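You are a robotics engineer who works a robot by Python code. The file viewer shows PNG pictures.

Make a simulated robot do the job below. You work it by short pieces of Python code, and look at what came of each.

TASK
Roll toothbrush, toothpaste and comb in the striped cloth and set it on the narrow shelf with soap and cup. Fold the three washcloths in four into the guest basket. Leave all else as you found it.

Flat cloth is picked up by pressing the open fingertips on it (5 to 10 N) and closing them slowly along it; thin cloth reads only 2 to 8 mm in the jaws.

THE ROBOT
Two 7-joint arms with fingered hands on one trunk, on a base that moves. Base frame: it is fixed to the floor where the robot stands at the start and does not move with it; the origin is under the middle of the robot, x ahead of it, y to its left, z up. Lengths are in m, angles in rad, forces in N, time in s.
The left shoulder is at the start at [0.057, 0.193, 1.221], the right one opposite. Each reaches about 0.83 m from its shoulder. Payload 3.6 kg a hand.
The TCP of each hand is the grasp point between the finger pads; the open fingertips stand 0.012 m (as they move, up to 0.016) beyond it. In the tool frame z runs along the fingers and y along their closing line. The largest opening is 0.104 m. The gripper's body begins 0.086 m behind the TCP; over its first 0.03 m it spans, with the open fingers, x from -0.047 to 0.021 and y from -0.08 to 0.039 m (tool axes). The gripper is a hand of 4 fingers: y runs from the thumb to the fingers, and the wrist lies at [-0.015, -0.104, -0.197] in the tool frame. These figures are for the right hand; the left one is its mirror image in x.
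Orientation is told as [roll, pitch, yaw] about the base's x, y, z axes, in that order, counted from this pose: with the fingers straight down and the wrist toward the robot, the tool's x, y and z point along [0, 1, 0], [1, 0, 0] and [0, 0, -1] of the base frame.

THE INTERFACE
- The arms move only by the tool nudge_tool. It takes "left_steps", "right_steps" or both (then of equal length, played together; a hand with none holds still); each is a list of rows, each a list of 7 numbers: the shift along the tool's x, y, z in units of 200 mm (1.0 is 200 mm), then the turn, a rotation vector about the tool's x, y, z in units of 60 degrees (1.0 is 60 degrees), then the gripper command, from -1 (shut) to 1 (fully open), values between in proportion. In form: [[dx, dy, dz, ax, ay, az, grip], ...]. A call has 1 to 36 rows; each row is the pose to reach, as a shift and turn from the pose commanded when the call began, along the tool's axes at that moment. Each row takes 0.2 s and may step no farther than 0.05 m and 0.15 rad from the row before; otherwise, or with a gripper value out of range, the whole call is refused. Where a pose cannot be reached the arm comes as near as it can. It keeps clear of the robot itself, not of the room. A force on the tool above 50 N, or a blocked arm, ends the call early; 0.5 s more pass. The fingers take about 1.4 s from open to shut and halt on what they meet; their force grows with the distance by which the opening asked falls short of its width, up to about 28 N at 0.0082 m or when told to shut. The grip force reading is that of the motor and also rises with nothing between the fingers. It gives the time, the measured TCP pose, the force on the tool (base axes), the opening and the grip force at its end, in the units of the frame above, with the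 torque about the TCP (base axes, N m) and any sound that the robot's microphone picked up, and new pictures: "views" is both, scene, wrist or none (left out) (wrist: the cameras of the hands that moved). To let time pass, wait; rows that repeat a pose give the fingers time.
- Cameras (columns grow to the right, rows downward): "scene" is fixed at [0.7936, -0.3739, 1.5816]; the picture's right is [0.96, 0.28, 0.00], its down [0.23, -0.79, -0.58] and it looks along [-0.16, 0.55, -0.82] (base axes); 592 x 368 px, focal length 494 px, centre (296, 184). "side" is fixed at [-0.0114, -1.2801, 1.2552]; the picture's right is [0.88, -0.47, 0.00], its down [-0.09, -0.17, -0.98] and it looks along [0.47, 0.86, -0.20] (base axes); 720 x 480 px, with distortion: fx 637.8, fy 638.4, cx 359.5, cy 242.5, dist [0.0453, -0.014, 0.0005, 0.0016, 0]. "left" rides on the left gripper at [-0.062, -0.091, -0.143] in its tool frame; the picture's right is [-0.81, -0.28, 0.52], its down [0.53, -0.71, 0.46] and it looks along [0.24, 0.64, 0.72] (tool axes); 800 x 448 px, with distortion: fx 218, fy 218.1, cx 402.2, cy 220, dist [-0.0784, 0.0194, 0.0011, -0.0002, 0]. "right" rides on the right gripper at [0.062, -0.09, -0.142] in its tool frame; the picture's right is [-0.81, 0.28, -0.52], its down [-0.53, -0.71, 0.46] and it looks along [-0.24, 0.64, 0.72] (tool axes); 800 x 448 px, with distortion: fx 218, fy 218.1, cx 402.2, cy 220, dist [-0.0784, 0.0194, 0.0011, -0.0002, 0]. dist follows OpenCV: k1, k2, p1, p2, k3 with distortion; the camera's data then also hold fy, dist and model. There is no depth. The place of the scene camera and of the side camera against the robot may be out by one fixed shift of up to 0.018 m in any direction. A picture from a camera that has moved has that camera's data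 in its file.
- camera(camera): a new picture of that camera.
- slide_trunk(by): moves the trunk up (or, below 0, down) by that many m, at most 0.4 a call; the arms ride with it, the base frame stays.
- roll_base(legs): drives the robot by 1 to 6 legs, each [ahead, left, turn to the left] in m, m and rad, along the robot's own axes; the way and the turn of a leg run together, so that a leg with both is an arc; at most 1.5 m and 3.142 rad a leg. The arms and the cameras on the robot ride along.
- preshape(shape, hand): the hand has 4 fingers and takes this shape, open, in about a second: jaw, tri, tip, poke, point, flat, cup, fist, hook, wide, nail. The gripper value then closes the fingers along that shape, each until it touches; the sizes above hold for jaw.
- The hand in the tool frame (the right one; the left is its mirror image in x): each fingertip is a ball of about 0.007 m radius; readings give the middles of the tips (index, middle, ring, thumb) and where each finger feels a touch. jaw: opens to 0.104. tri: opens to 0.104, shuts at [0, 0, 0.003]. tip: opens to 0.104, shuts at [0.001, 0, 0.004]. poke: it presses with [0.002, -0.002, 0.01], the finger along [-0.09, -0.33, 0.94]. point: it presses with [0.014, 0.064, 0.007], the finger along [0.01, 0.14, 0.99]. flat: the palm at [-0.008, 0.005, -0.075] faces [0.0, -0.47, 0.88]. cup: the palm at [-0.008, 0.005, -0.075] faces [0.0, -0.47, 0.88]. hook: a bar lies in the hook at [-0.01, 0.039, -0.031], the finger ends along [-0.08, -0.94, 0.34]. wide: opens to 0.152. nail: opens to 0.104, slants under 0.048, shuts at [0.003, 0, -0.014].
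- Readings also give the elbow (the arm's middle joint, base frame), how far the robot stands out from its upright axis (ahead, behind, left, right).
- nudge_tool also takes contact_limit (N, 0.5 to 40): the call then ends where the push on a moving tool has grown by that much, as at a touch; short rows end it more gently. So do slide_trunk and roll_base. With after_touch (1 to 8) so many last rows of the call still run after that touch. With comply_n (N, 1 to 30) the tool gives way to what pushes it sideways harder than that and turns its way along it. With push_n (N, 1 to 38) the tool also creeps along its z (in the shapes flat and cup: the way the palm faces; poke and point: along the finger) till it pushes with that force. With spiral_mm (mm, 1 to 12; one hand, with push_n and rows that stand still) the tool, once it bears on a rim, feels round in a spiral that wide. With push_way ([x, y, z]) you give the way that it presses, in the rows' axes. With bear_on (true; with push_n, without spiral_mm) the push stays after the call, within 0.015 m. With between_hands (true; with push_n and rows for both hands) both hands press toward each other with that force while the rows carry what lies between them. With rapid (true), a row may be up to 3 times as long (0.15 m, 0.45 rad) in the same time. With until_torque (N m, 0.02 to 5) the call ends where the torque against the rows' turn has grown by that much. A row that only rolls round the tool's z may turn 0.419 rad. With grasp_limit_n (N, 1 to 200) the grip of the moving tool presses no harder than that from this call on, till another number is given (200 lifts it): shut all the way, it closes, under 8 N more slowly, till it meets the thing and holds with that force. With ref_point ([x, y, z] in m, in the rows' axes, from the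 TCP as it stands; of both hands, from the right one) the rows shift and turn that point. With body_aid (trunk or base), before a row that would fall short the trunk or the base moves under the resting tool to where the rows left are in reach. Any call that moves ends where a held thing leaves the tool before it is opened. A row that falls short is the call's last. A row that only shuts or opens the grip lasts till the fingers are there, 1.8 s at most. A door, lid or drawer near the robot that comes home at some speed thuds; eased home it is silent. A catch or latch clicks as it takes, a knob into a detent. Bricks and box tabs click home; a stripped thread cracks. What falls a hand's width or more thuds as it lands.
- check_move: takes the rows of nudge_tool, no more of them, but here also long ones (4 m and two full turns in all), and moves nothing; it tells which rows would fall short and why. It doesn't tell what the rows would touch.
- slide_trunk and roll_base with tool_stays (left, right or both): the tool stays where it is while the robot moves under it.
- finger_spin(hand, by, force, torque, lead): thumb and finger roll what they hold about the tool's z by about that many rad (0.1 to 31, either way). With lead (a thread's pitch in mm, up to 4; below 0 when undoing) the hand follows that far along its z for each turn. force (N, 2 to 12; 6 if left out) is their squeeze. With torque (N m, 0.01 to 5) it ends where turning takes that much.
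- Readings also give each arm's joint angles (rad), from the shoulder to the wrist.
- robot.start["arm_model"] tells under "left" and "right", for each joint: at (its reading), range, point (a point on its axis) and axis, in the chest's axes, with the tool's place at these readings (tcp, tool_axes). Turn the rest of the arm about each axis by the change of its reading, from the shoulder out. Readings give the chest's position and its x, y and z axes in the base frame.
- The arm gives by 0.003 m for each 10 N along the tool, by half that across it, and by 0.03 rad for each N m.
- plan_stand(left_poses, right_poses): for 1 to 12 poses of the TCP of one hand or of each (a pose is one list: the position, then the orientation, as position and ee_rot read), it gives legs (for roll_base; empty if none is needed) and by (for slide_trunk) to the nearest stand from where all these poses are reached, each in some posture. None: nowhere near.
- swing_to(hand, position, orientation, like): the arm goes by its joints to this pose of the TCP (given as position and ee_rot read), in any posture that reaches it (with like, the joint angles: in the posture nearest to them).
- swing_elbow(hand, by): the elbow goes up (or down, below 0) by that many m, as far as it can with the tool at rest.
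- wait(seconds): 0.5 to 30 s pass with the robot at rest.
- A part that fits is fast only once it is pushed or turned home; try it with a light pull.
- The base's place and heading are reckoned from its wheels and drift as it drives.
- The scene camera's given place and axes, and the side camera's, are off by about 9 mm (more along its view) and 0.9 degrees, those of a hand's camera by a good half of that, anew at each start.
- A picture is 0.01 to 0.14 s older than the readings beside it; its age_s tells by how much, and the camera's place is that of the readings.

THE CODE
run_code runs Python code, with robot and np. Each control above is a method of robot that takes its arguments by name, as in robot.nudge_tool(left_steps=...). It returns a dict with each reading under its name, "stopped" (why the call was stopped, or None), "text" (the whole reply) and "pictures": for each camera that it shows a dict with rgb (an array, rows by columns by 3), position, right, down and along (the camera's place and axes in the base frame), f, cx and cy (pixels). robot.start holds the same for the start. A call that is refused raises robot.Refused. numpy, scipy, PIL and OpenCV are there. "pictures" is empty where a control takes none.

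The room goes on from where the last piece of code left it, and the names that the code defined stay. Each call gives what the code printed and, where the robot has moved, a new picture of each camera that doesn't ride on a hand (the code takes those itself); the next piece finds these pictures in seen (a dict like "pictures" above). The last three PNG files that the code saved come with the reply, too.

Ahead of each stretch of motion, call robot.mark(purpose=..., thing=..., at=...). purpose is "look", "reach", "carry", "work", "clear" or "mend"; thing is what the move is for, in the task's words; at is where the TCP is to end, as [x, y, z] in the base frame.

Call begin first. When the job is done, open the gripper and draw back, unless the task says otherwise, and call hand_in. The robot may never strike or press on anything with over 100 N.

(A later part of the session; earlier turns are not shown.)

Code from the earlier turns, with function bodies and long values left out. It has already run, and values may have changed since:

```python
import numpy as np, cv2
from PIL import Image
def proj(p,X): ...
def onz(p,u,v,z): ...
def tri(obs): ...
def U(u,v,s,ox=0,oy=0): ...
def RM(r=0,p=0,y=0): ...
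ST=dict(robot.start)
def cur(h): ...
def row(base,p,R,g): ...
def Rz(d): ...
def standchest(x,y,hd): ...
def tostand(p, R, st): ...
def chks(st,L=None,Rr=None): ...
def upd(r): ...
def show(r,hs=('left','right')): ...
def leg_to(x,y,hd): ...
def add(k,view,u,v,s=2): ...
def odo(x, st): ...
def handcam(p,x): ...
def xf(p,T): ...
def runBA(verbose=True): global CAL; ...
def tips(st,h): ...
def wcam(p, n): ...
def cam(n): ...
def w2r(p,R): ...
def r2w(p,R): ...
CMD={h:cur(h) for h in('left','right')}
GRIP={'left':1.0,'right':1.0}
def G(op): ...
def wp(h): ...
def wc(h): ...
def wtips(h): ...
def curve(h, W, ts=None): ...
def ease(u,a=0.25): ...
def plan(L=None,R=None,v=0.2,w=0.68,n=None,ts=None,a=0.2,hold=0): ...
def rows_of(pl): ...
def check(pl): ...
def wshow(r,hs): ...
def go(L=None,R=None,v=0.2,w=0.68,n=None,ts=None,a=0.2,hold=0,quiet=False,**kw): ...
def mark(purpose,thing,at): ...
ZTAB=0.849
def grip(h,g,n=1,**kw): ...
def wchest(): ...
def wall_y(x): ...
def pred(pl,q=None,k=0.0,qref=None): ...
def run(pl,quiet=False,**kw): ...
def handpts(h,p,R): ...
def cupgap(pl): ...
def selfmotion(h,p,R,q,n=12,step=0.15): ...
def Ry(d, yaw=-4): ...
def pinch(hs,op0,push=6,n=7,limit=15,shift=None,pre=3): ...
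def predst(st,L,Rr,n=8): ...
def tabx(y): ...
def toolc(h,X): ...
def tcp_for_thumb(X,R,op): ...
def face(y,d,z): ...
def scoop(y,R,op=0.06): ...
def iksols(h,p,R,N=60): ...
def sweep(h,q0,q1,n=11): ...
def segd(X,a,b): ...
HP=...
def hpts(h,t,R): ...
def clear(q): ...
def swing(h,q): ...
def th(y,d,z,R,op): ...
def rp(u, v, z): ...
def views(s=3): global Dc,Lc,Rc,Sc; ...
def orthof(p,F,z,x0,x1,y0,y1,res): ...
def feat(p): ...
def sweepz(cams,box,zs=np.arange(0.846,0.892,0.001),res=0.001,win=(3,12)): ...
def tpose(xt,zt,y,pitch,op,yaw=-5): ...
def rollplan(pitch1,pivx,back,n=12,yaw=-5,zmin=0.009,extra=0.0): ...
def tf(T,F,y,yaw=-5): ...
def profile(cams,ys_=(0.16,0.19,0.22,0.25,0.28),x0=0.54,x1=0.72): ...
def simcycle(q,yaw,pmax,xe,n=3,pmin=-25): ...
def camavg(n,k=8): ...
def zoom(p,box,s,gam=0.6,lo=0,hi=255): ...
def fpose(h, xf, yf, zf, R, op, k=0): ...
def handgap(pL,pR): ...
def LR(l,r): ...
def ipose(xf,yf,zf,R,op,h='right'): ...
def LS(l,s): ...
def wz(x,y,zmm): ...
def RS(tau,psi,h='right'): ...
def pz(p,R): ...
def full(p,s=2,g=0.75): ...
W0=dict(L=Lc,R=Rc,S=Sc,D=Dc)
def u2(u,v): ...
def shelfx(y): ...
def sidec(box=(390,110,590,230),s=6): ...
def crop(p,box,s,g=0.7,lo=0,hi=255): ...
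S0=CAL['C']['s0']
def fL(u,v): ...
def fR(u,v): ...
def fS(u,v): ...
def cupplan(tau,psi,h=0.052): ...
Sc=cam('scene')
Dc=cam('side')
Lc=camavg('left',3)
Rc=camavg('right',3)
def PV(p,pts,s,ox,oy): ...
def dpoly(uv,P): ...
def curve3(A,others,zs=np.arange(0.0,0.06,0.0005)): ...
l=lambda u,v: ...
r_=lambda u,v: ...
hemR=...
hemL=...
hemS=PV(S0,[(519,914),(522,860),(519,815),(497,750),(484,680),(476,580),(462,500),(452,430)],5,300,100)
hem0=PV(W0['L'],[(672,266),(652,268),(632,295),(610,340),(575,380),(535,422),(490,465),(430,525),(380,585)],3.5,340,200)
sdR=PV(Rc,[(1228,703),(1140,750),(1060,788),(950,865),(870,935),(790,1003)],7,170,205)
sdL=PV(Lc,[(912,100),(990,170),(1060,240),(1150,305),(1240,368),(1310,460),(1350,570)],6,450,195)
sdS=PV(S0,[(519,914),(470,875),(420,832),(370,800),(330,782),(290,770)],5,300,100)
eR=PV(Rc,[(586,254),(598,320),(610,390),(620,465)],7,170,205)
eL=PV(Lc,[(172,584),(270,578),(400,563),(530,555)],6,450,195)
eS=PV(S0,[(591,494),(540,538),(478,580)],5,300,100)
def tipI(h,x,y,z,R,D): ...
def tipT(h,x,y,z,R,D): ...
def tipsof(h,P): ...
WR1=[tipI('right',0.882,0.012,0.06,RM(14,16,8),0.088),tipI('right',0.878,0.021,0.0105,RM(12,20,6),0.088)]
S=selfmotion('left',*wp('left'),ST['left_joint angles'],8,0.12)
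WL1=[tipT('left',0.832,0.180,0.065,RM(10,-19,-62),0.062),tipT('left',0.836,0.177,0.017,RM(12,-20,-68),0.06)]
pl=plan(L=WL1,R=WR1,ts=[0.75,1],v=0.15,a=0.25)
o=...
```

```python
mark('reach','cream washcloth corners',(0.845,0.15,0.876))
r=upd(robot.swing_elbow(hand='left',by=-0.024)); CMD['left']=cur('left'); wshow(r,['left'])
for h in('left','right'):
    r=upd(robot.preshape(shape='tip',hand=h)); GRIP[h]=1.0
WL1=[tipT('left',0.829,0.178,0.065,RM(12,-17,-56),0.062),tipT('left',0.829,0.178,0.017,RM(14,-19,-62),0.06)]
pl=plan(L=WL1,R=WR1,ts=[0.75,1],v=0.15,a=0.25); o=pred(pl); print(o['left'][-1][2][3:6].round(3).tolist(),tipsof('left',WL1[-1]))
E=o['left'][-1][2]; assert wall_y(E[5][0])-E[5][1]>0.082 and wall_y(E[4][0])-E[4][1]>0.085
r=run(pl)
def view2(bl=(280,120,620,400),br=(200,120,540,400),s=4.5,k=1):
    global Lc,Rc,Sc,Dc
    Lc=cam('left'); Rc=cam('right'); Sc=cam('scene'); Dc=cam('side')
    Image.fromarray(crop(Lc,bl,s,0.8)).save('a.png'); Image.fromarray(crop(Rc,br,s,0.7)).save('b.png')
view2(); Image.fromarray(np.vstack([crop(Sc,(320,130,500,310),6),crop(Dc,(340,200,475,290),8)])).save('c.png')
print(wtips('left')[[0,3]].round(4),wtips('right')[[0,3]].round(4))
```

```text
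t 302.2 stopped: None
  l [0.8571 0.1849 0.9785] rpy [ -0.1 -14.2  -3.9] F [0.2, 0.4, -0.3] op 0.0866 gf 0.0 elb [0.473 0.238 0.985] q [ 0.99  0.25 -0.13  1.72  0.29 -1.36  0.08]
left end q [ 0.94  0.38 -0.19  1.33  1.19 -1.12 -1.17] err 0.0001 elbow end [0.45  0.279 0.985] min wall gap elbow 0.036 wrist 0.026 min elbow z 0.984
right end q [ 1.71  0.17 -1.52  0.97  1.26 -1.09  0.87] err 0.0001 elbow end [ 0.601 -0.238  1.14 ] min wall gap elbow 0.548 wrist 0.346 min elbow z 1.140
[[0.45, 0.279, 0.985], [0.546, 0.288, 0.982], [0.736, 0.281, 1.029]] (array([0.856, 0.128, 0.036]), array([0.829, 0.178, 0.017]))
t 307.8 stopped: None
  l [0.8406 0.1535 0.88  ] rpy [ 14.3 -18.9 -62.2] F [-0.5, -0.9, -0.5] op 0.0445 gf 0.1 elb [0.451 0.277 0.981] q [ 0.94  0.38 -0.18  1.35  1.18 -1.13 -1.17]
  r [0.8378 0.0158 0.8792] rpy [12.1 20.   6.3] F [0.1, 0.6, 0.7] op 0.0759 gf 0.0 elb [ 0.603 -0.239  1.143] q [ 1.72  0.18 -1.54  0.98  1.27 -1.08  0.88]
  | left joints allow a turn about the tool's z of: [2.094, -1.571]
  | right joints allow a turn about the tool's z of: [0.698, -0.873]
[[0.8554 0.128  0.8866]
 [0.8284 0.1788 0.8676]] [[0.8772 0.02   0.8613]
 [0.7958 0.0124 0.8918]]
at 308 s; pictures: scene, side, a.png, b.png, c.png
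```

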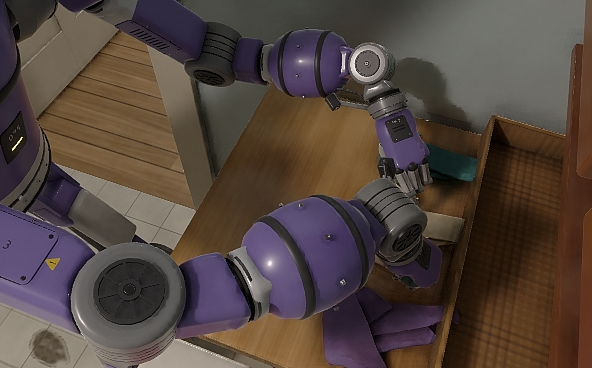

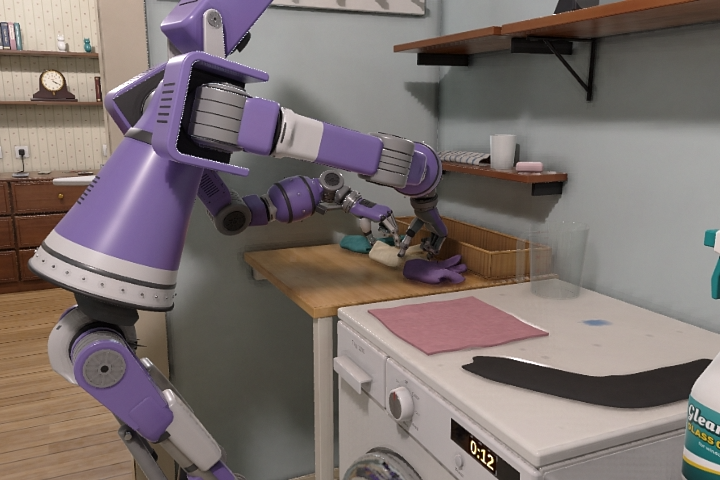

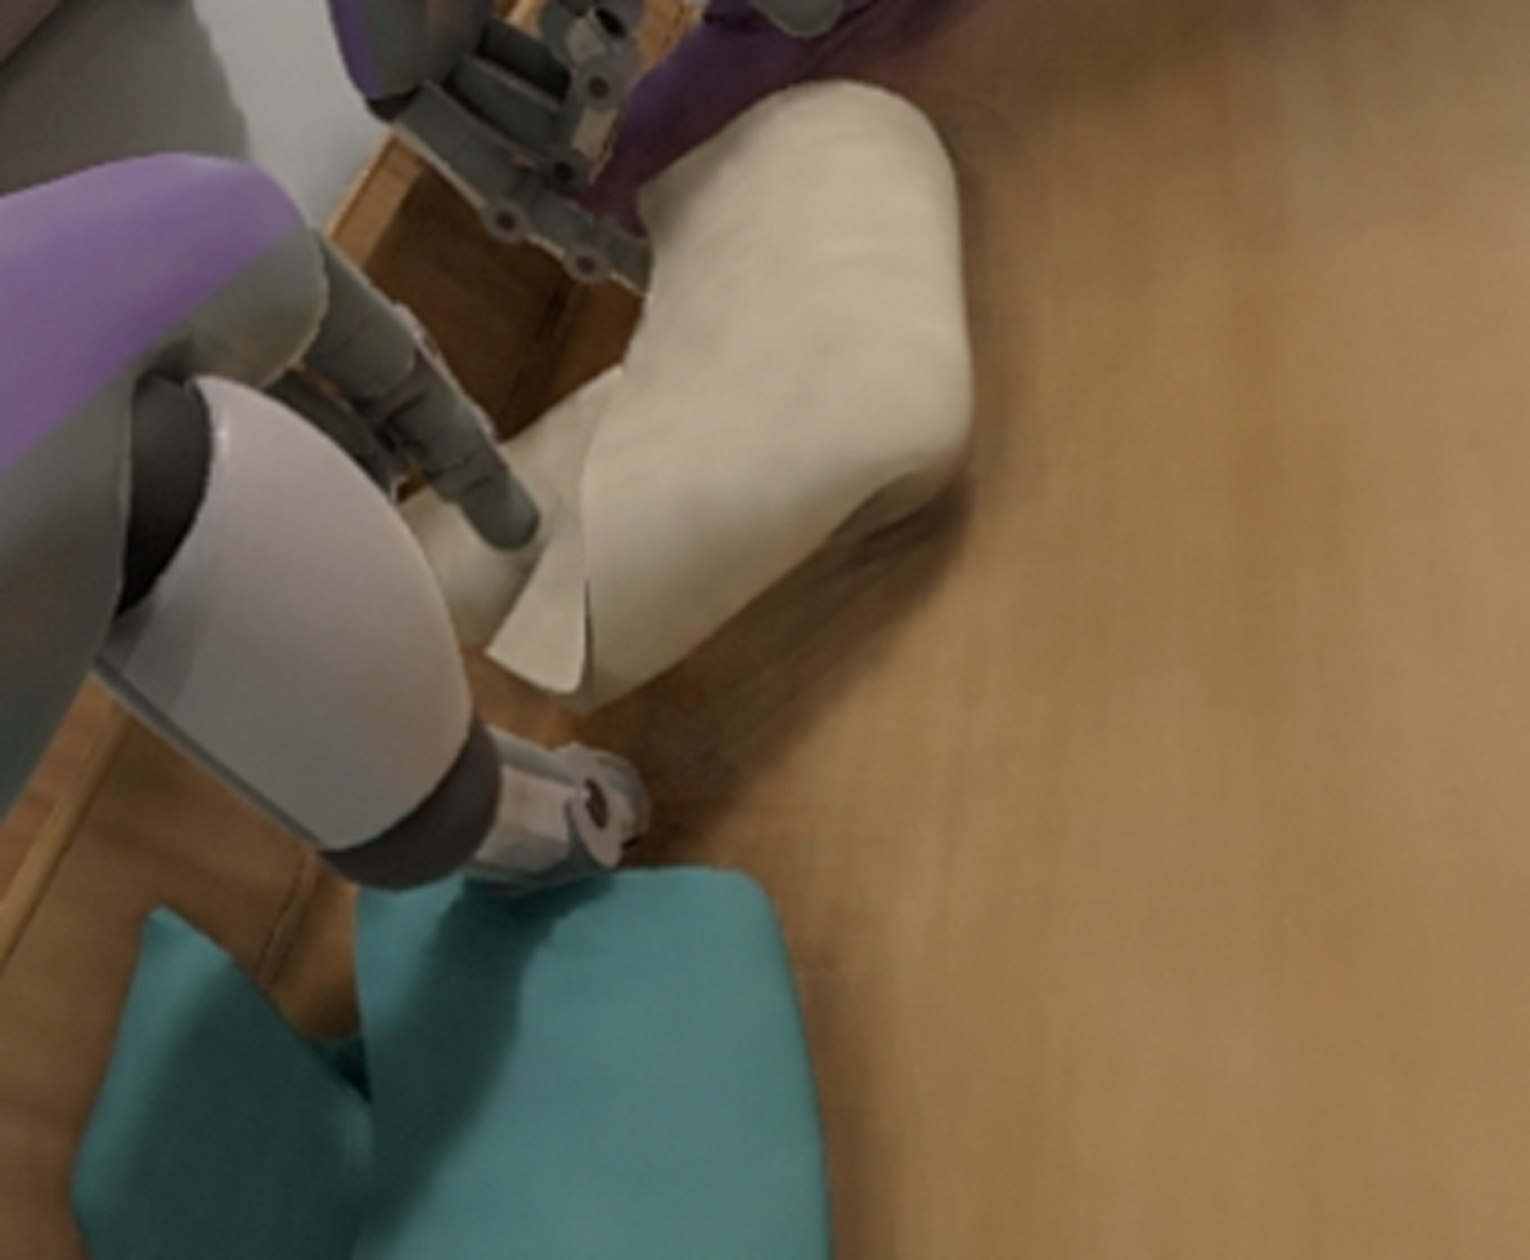

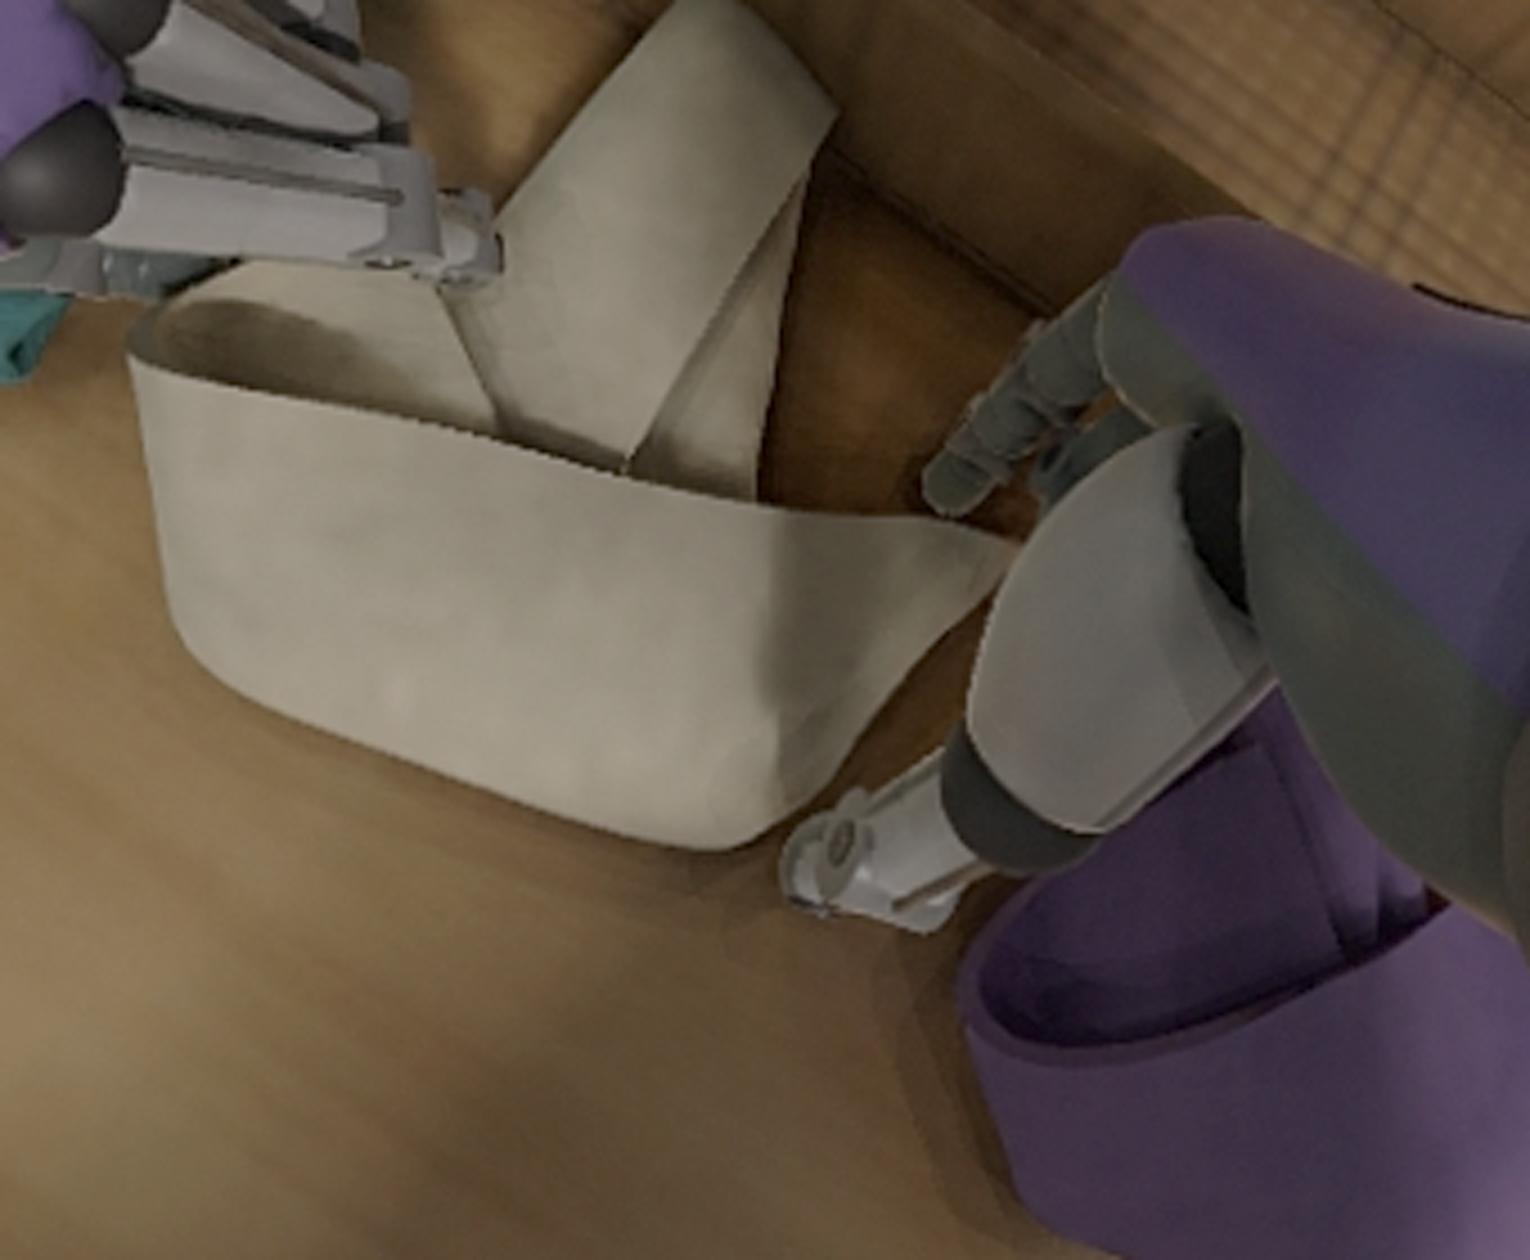

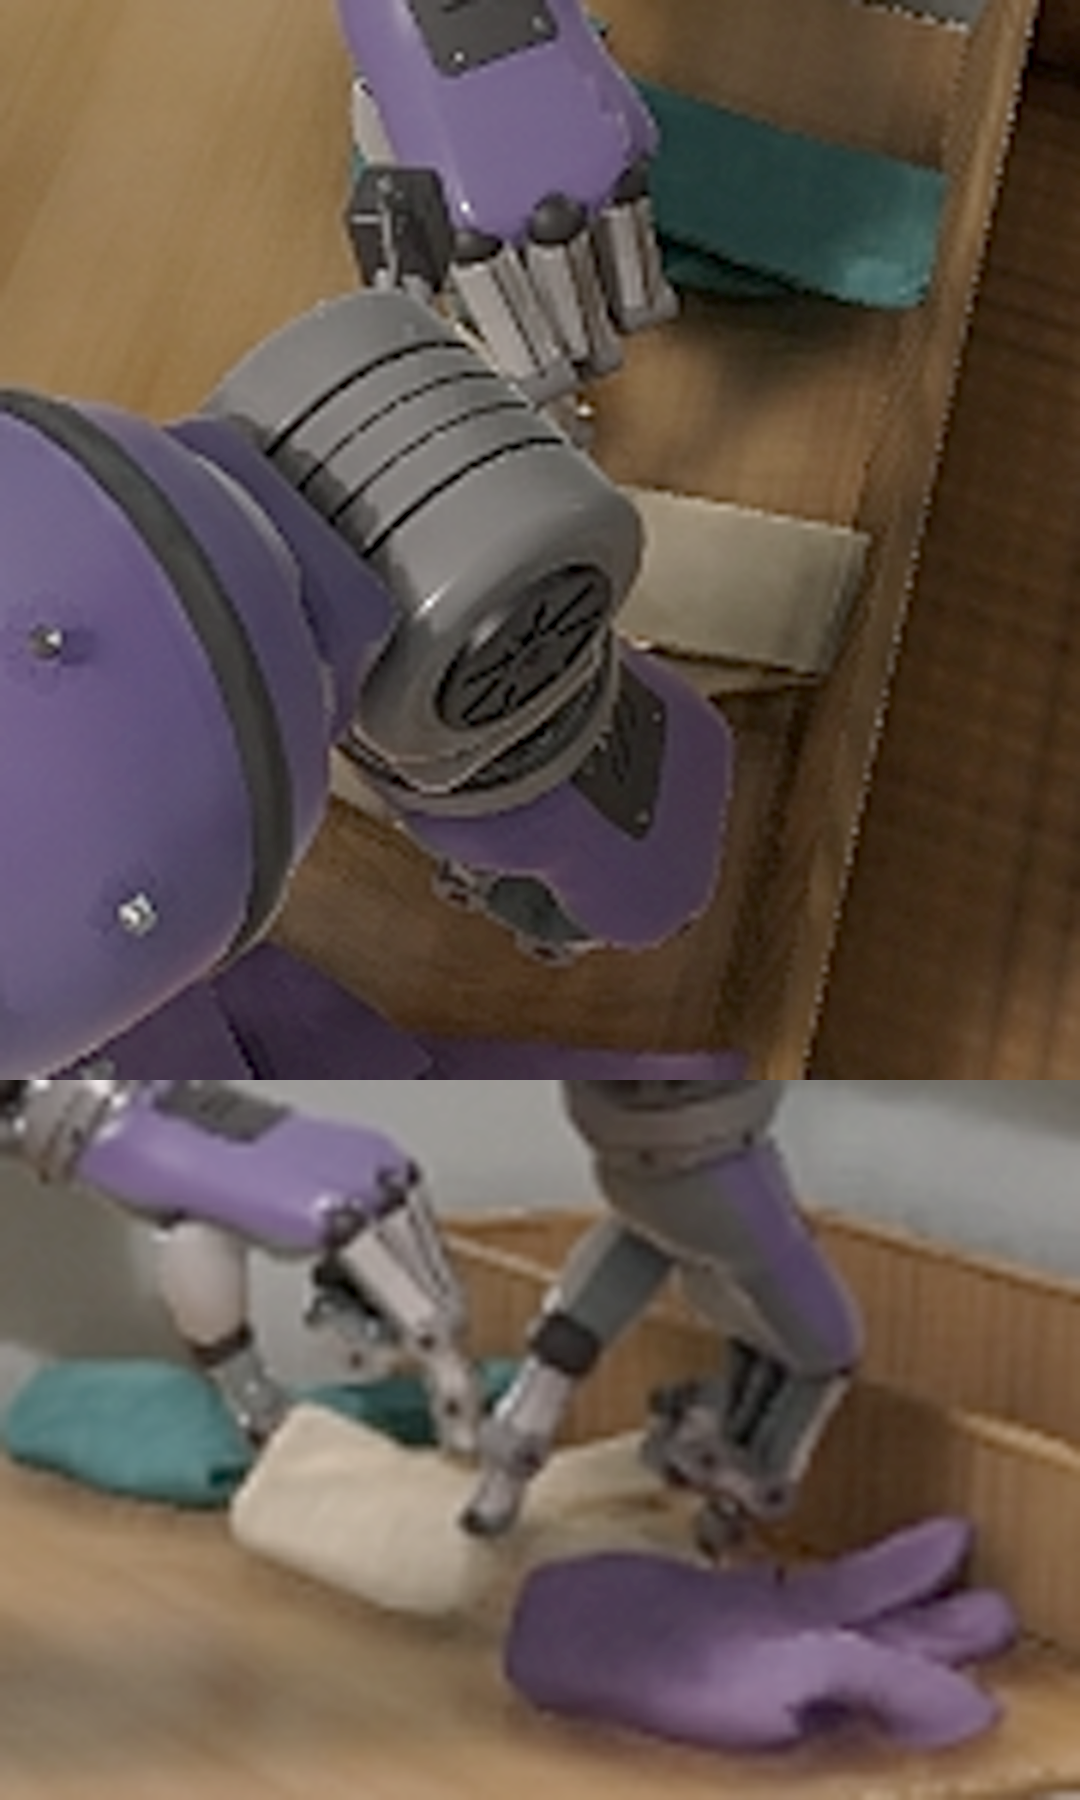

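```python
WR2=[tipI('right',0.858,0.022,0.0095,RM(12,26,-2),0.058),tipI('right',0.851,0.022,0.0105,RM(12,28,-3),0.034)]
WL2=[tipT('left',0.838,0.158,0.0165,RM(14,-29,-63),0.043),tipT('left',0.838,0.152,0.021,RM(14,-29,-63),0.028)]
pl=plan(L=WL2,R=WR2,ts=[0.62,1],n=8,a=0.2); o=pred(pl); E=np.array([x[2] for x in o['left']]); print((wall_y(E[:,5,0])-E[:,5,1]).min(),(wall_y(E[:,4,0])-E[:,4,1]).min())
assert (wall_y(E[:,5,0])-E[:,5,1]).min()>0.078 and (wall_y(E[:,4,0])-E[:,4,1]).min()>0.078
r=run(pl,grasp_limit_n=8.5)
view2(); Image.fromarray(np.vstack([crop(Sc,(320,130,500,310),6),crop(Dc,(340,200,475,290),8)])).save('c.png')
print(wtips('left')[[0,3]].round(4),wtips('right')[[0,3]].round(4))
```

```text
left end q [ 0.89  0.34 -0.09  1.29  1.35 -1.09 -1.34] err 0.0001 elbow end [0.441 0.267 0.972] min wall gap elbow 0.045 wrist 0.014 min elbow z 0.972
right end q [ 1.71  0.06 -1.5   0.74  1.35 -1.17  0.9 ] err 0.0002 elbow end [ 0.602 -0.204  1.139] min wall gap elbow 0.514 wrist 0.335 min elbow z 1.139
0.0793640149797119 0.09821065146404584
t 309.8 stopped: None
  l [0.8439 0.1419 0.8779] rpy [ 14.1 -29.  -63.1] F [-0.6, 0.4, -0.1] op 0.016 gf 8.0 elb [0.443 0.269 0.969] q [ 0.89  0.34 -0.09  1.28  1.35 -1.09 -1.35]
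  r [0.8371 0.0201 0.8699] rpy [11.9 28.  -2.8] F [-0.3, 0.4, 1.1] op 0.0219 gf 4.3 elb [ 0.602 -0.2    1.139] q [ 1.7   0.06 -1.49  0.74  1.35 -1.18  0.89]
  | left joints allow a turn about the tool's z of: [2.094, -1.571]
  | right joints allow a turn about the tool's z of: [0.349, -0.873]
[[0.8471 0.1356 0.8799]
 [0.8399 0.1482 0.8725]] [[0.8491 0.0205 0.8601]
 [0.8242 0.0212 0.8747]]
at 310 s; pictures: scene, side, a.png, b.png, c.png
```

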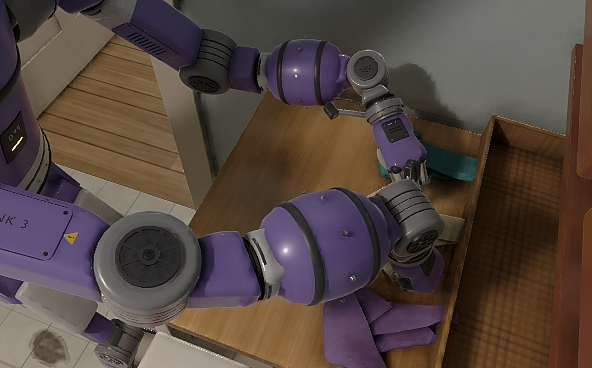

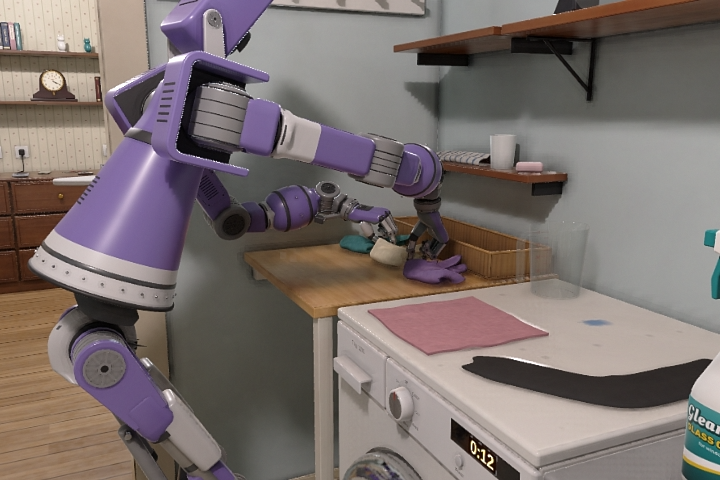

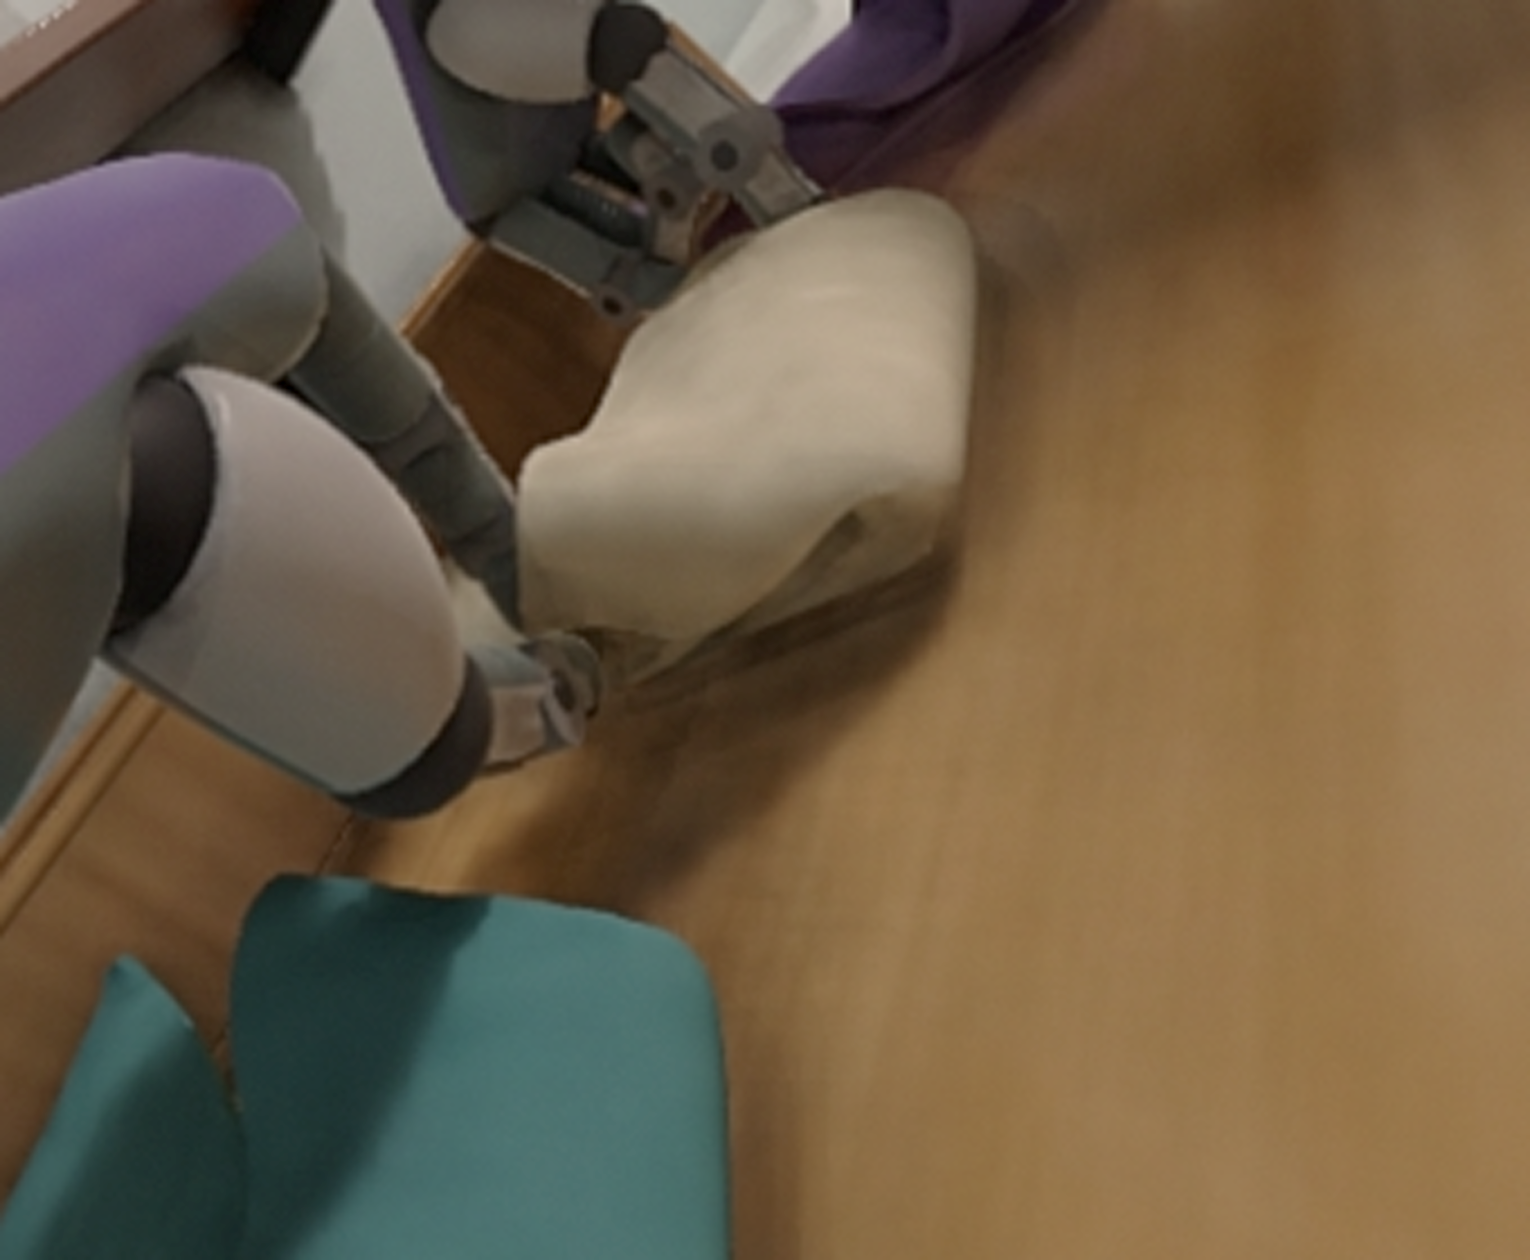

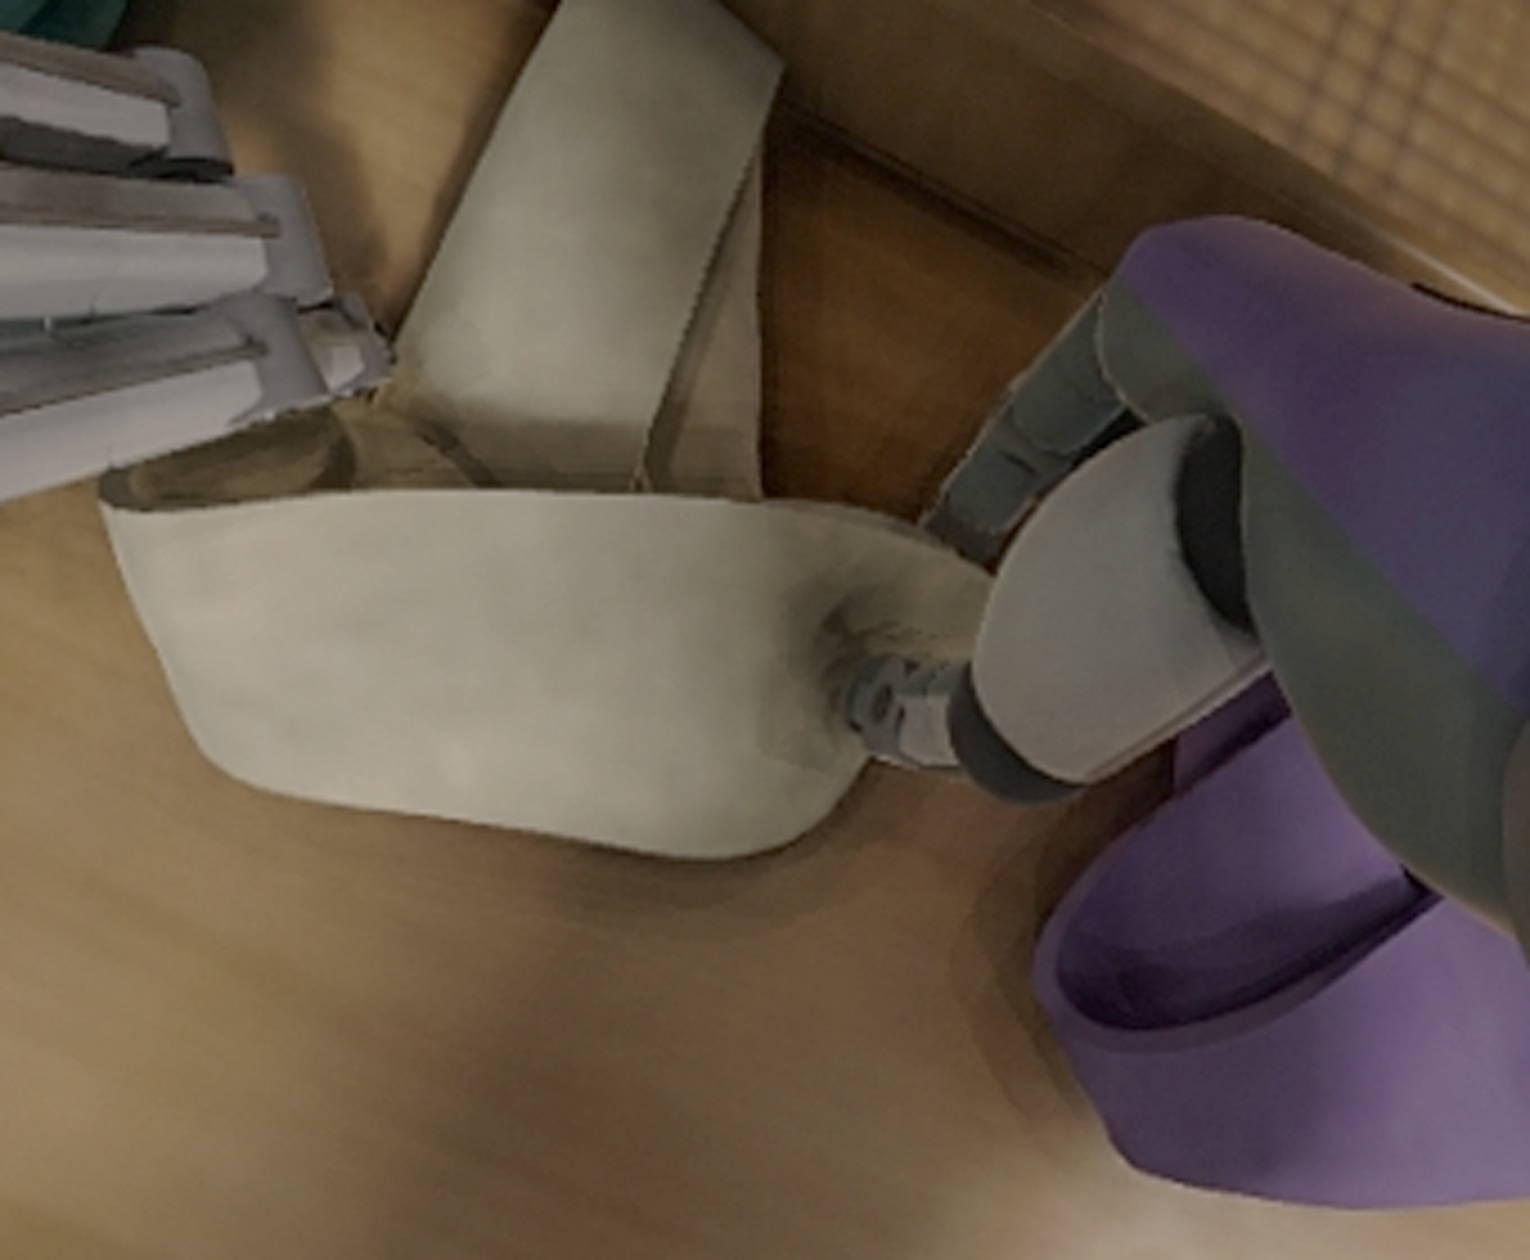

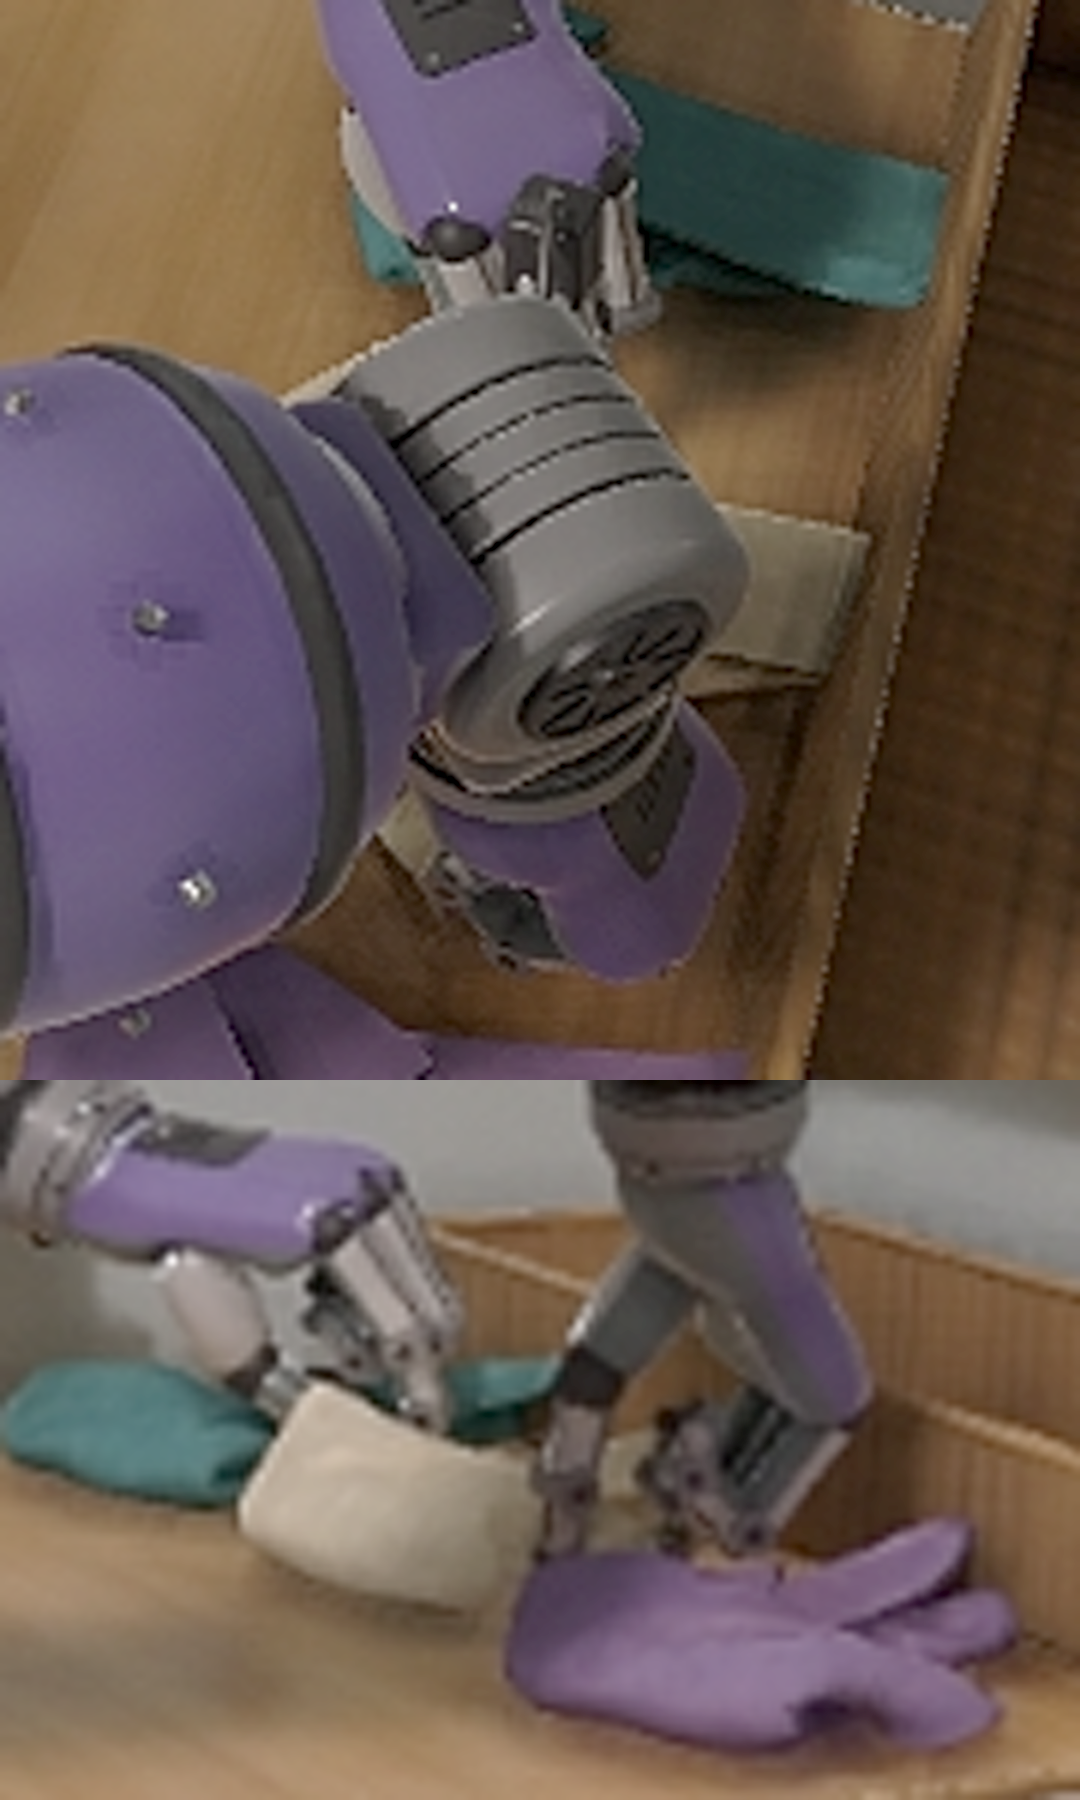

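```python
pL,RL=wc('left'); 
WR3=[tipI('right',0.848,0.022,0.012,RM(12,27,-3),0.02),tipI('right',0.846,0.022,0.014,RM(12,26,-3),0.012),tipI('right',0.846,0.022,0.014,RM(12,26,-3),0.012)]
WL3=[(pL,RL,G(0.006)),(pL,RL,-1),(pL,RL,-1)]
r=run({'left':WL3+WL3[-1:],'right':WR3+WR3[-1:]})
pR,RR=wc('right')
mark('work','cream washcloth',(0.82,0.165,0.94))
r=go(L=[(pL+[-0.004,0,0.02],RM(13,-28,-59),None),(pL+[-0.018,0.012,0.065],RM(8,-25,-40),None)],R=[(pR+[-0.002,0,0.022],RM(12,22,-2),None),(pR+[-0.016,-0.008,0.072],RM(10,8,2),None)],n=8,a=0.3)
view2(); Image.fromarray(np.vstack([crop(Sc,(320,130,500,310),6),crop(Dc,(340,190,475,280),8)])).save('c.png')
print(wtips('left')[[0,3]].round(4),wtips('right')[[0,3]].round(4))
```

```text
t 311.4 stopped: None
  l [0.8438 0.1419 0.8779] rpy [ 14.1 -29.  -63.1] F [-0.6, -0.7, 1.3] op 0.0077 gf 9.2 elb [0.443 0.269 0.969] q [ 0.89  0.34 -0.09  1.28  1.35 -1.09 -1.35]
  r [0.8424 0.019  0.8684] rpy [12.  26.1 -2.6] F [0.4, -0.3, 0.0] op 0.0107 gf 8.0 elb [ 0.601 -0.207  1.135] q [ 1.7   0.08 -1.5   0.76  1.32 -1.15  0.91]
  | left_mean force: [-0.02, 0.0, 0.22]
  | right_mean force: [-0.2, -0.08, 0.28]
  | left joints allow a turn about the tool's z of: [2.094, -1.571]
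  | right joints allow a turn about the tool's z of: [0.349, -0.873]
t 313.4 stopped: None
  l [0.8246 0.155  0.9427] rpy [  7.9 -25.2 -40.1] F [-0.3, 0.3, 0.2] op 0.0077 gf 8.7 elb [0.419 0.273 0.964] q [ 0.8   0.36 -0.08  1.73  0.9  -1.08 -0.61]
  r [0.8258 0.0118 0.9402] rpy [10.   8.1  2.1] F [0.5, 0.4, 0.5] op 0.0073 gf 8.5 elb [ 0.606 -0.286  1.177] q [ 1.83  0.34 -1.59  1.42  1.03 -1.14  1.28]
  | left joints allow a turn about the tool's z of: [2.967, -1.396]
  | right joints allow a turn about the tool's z of: [1.222, -1.571]
[[0.8301 0.1503 0.9429]
 [0.8201 0.1586 0.9378]] [[0.8347 0.0138 0.9358]
 [0.8177 0.0125 0.9395]]
at 313 s; pictures: scene, side, a.png, b.png, c.png
```

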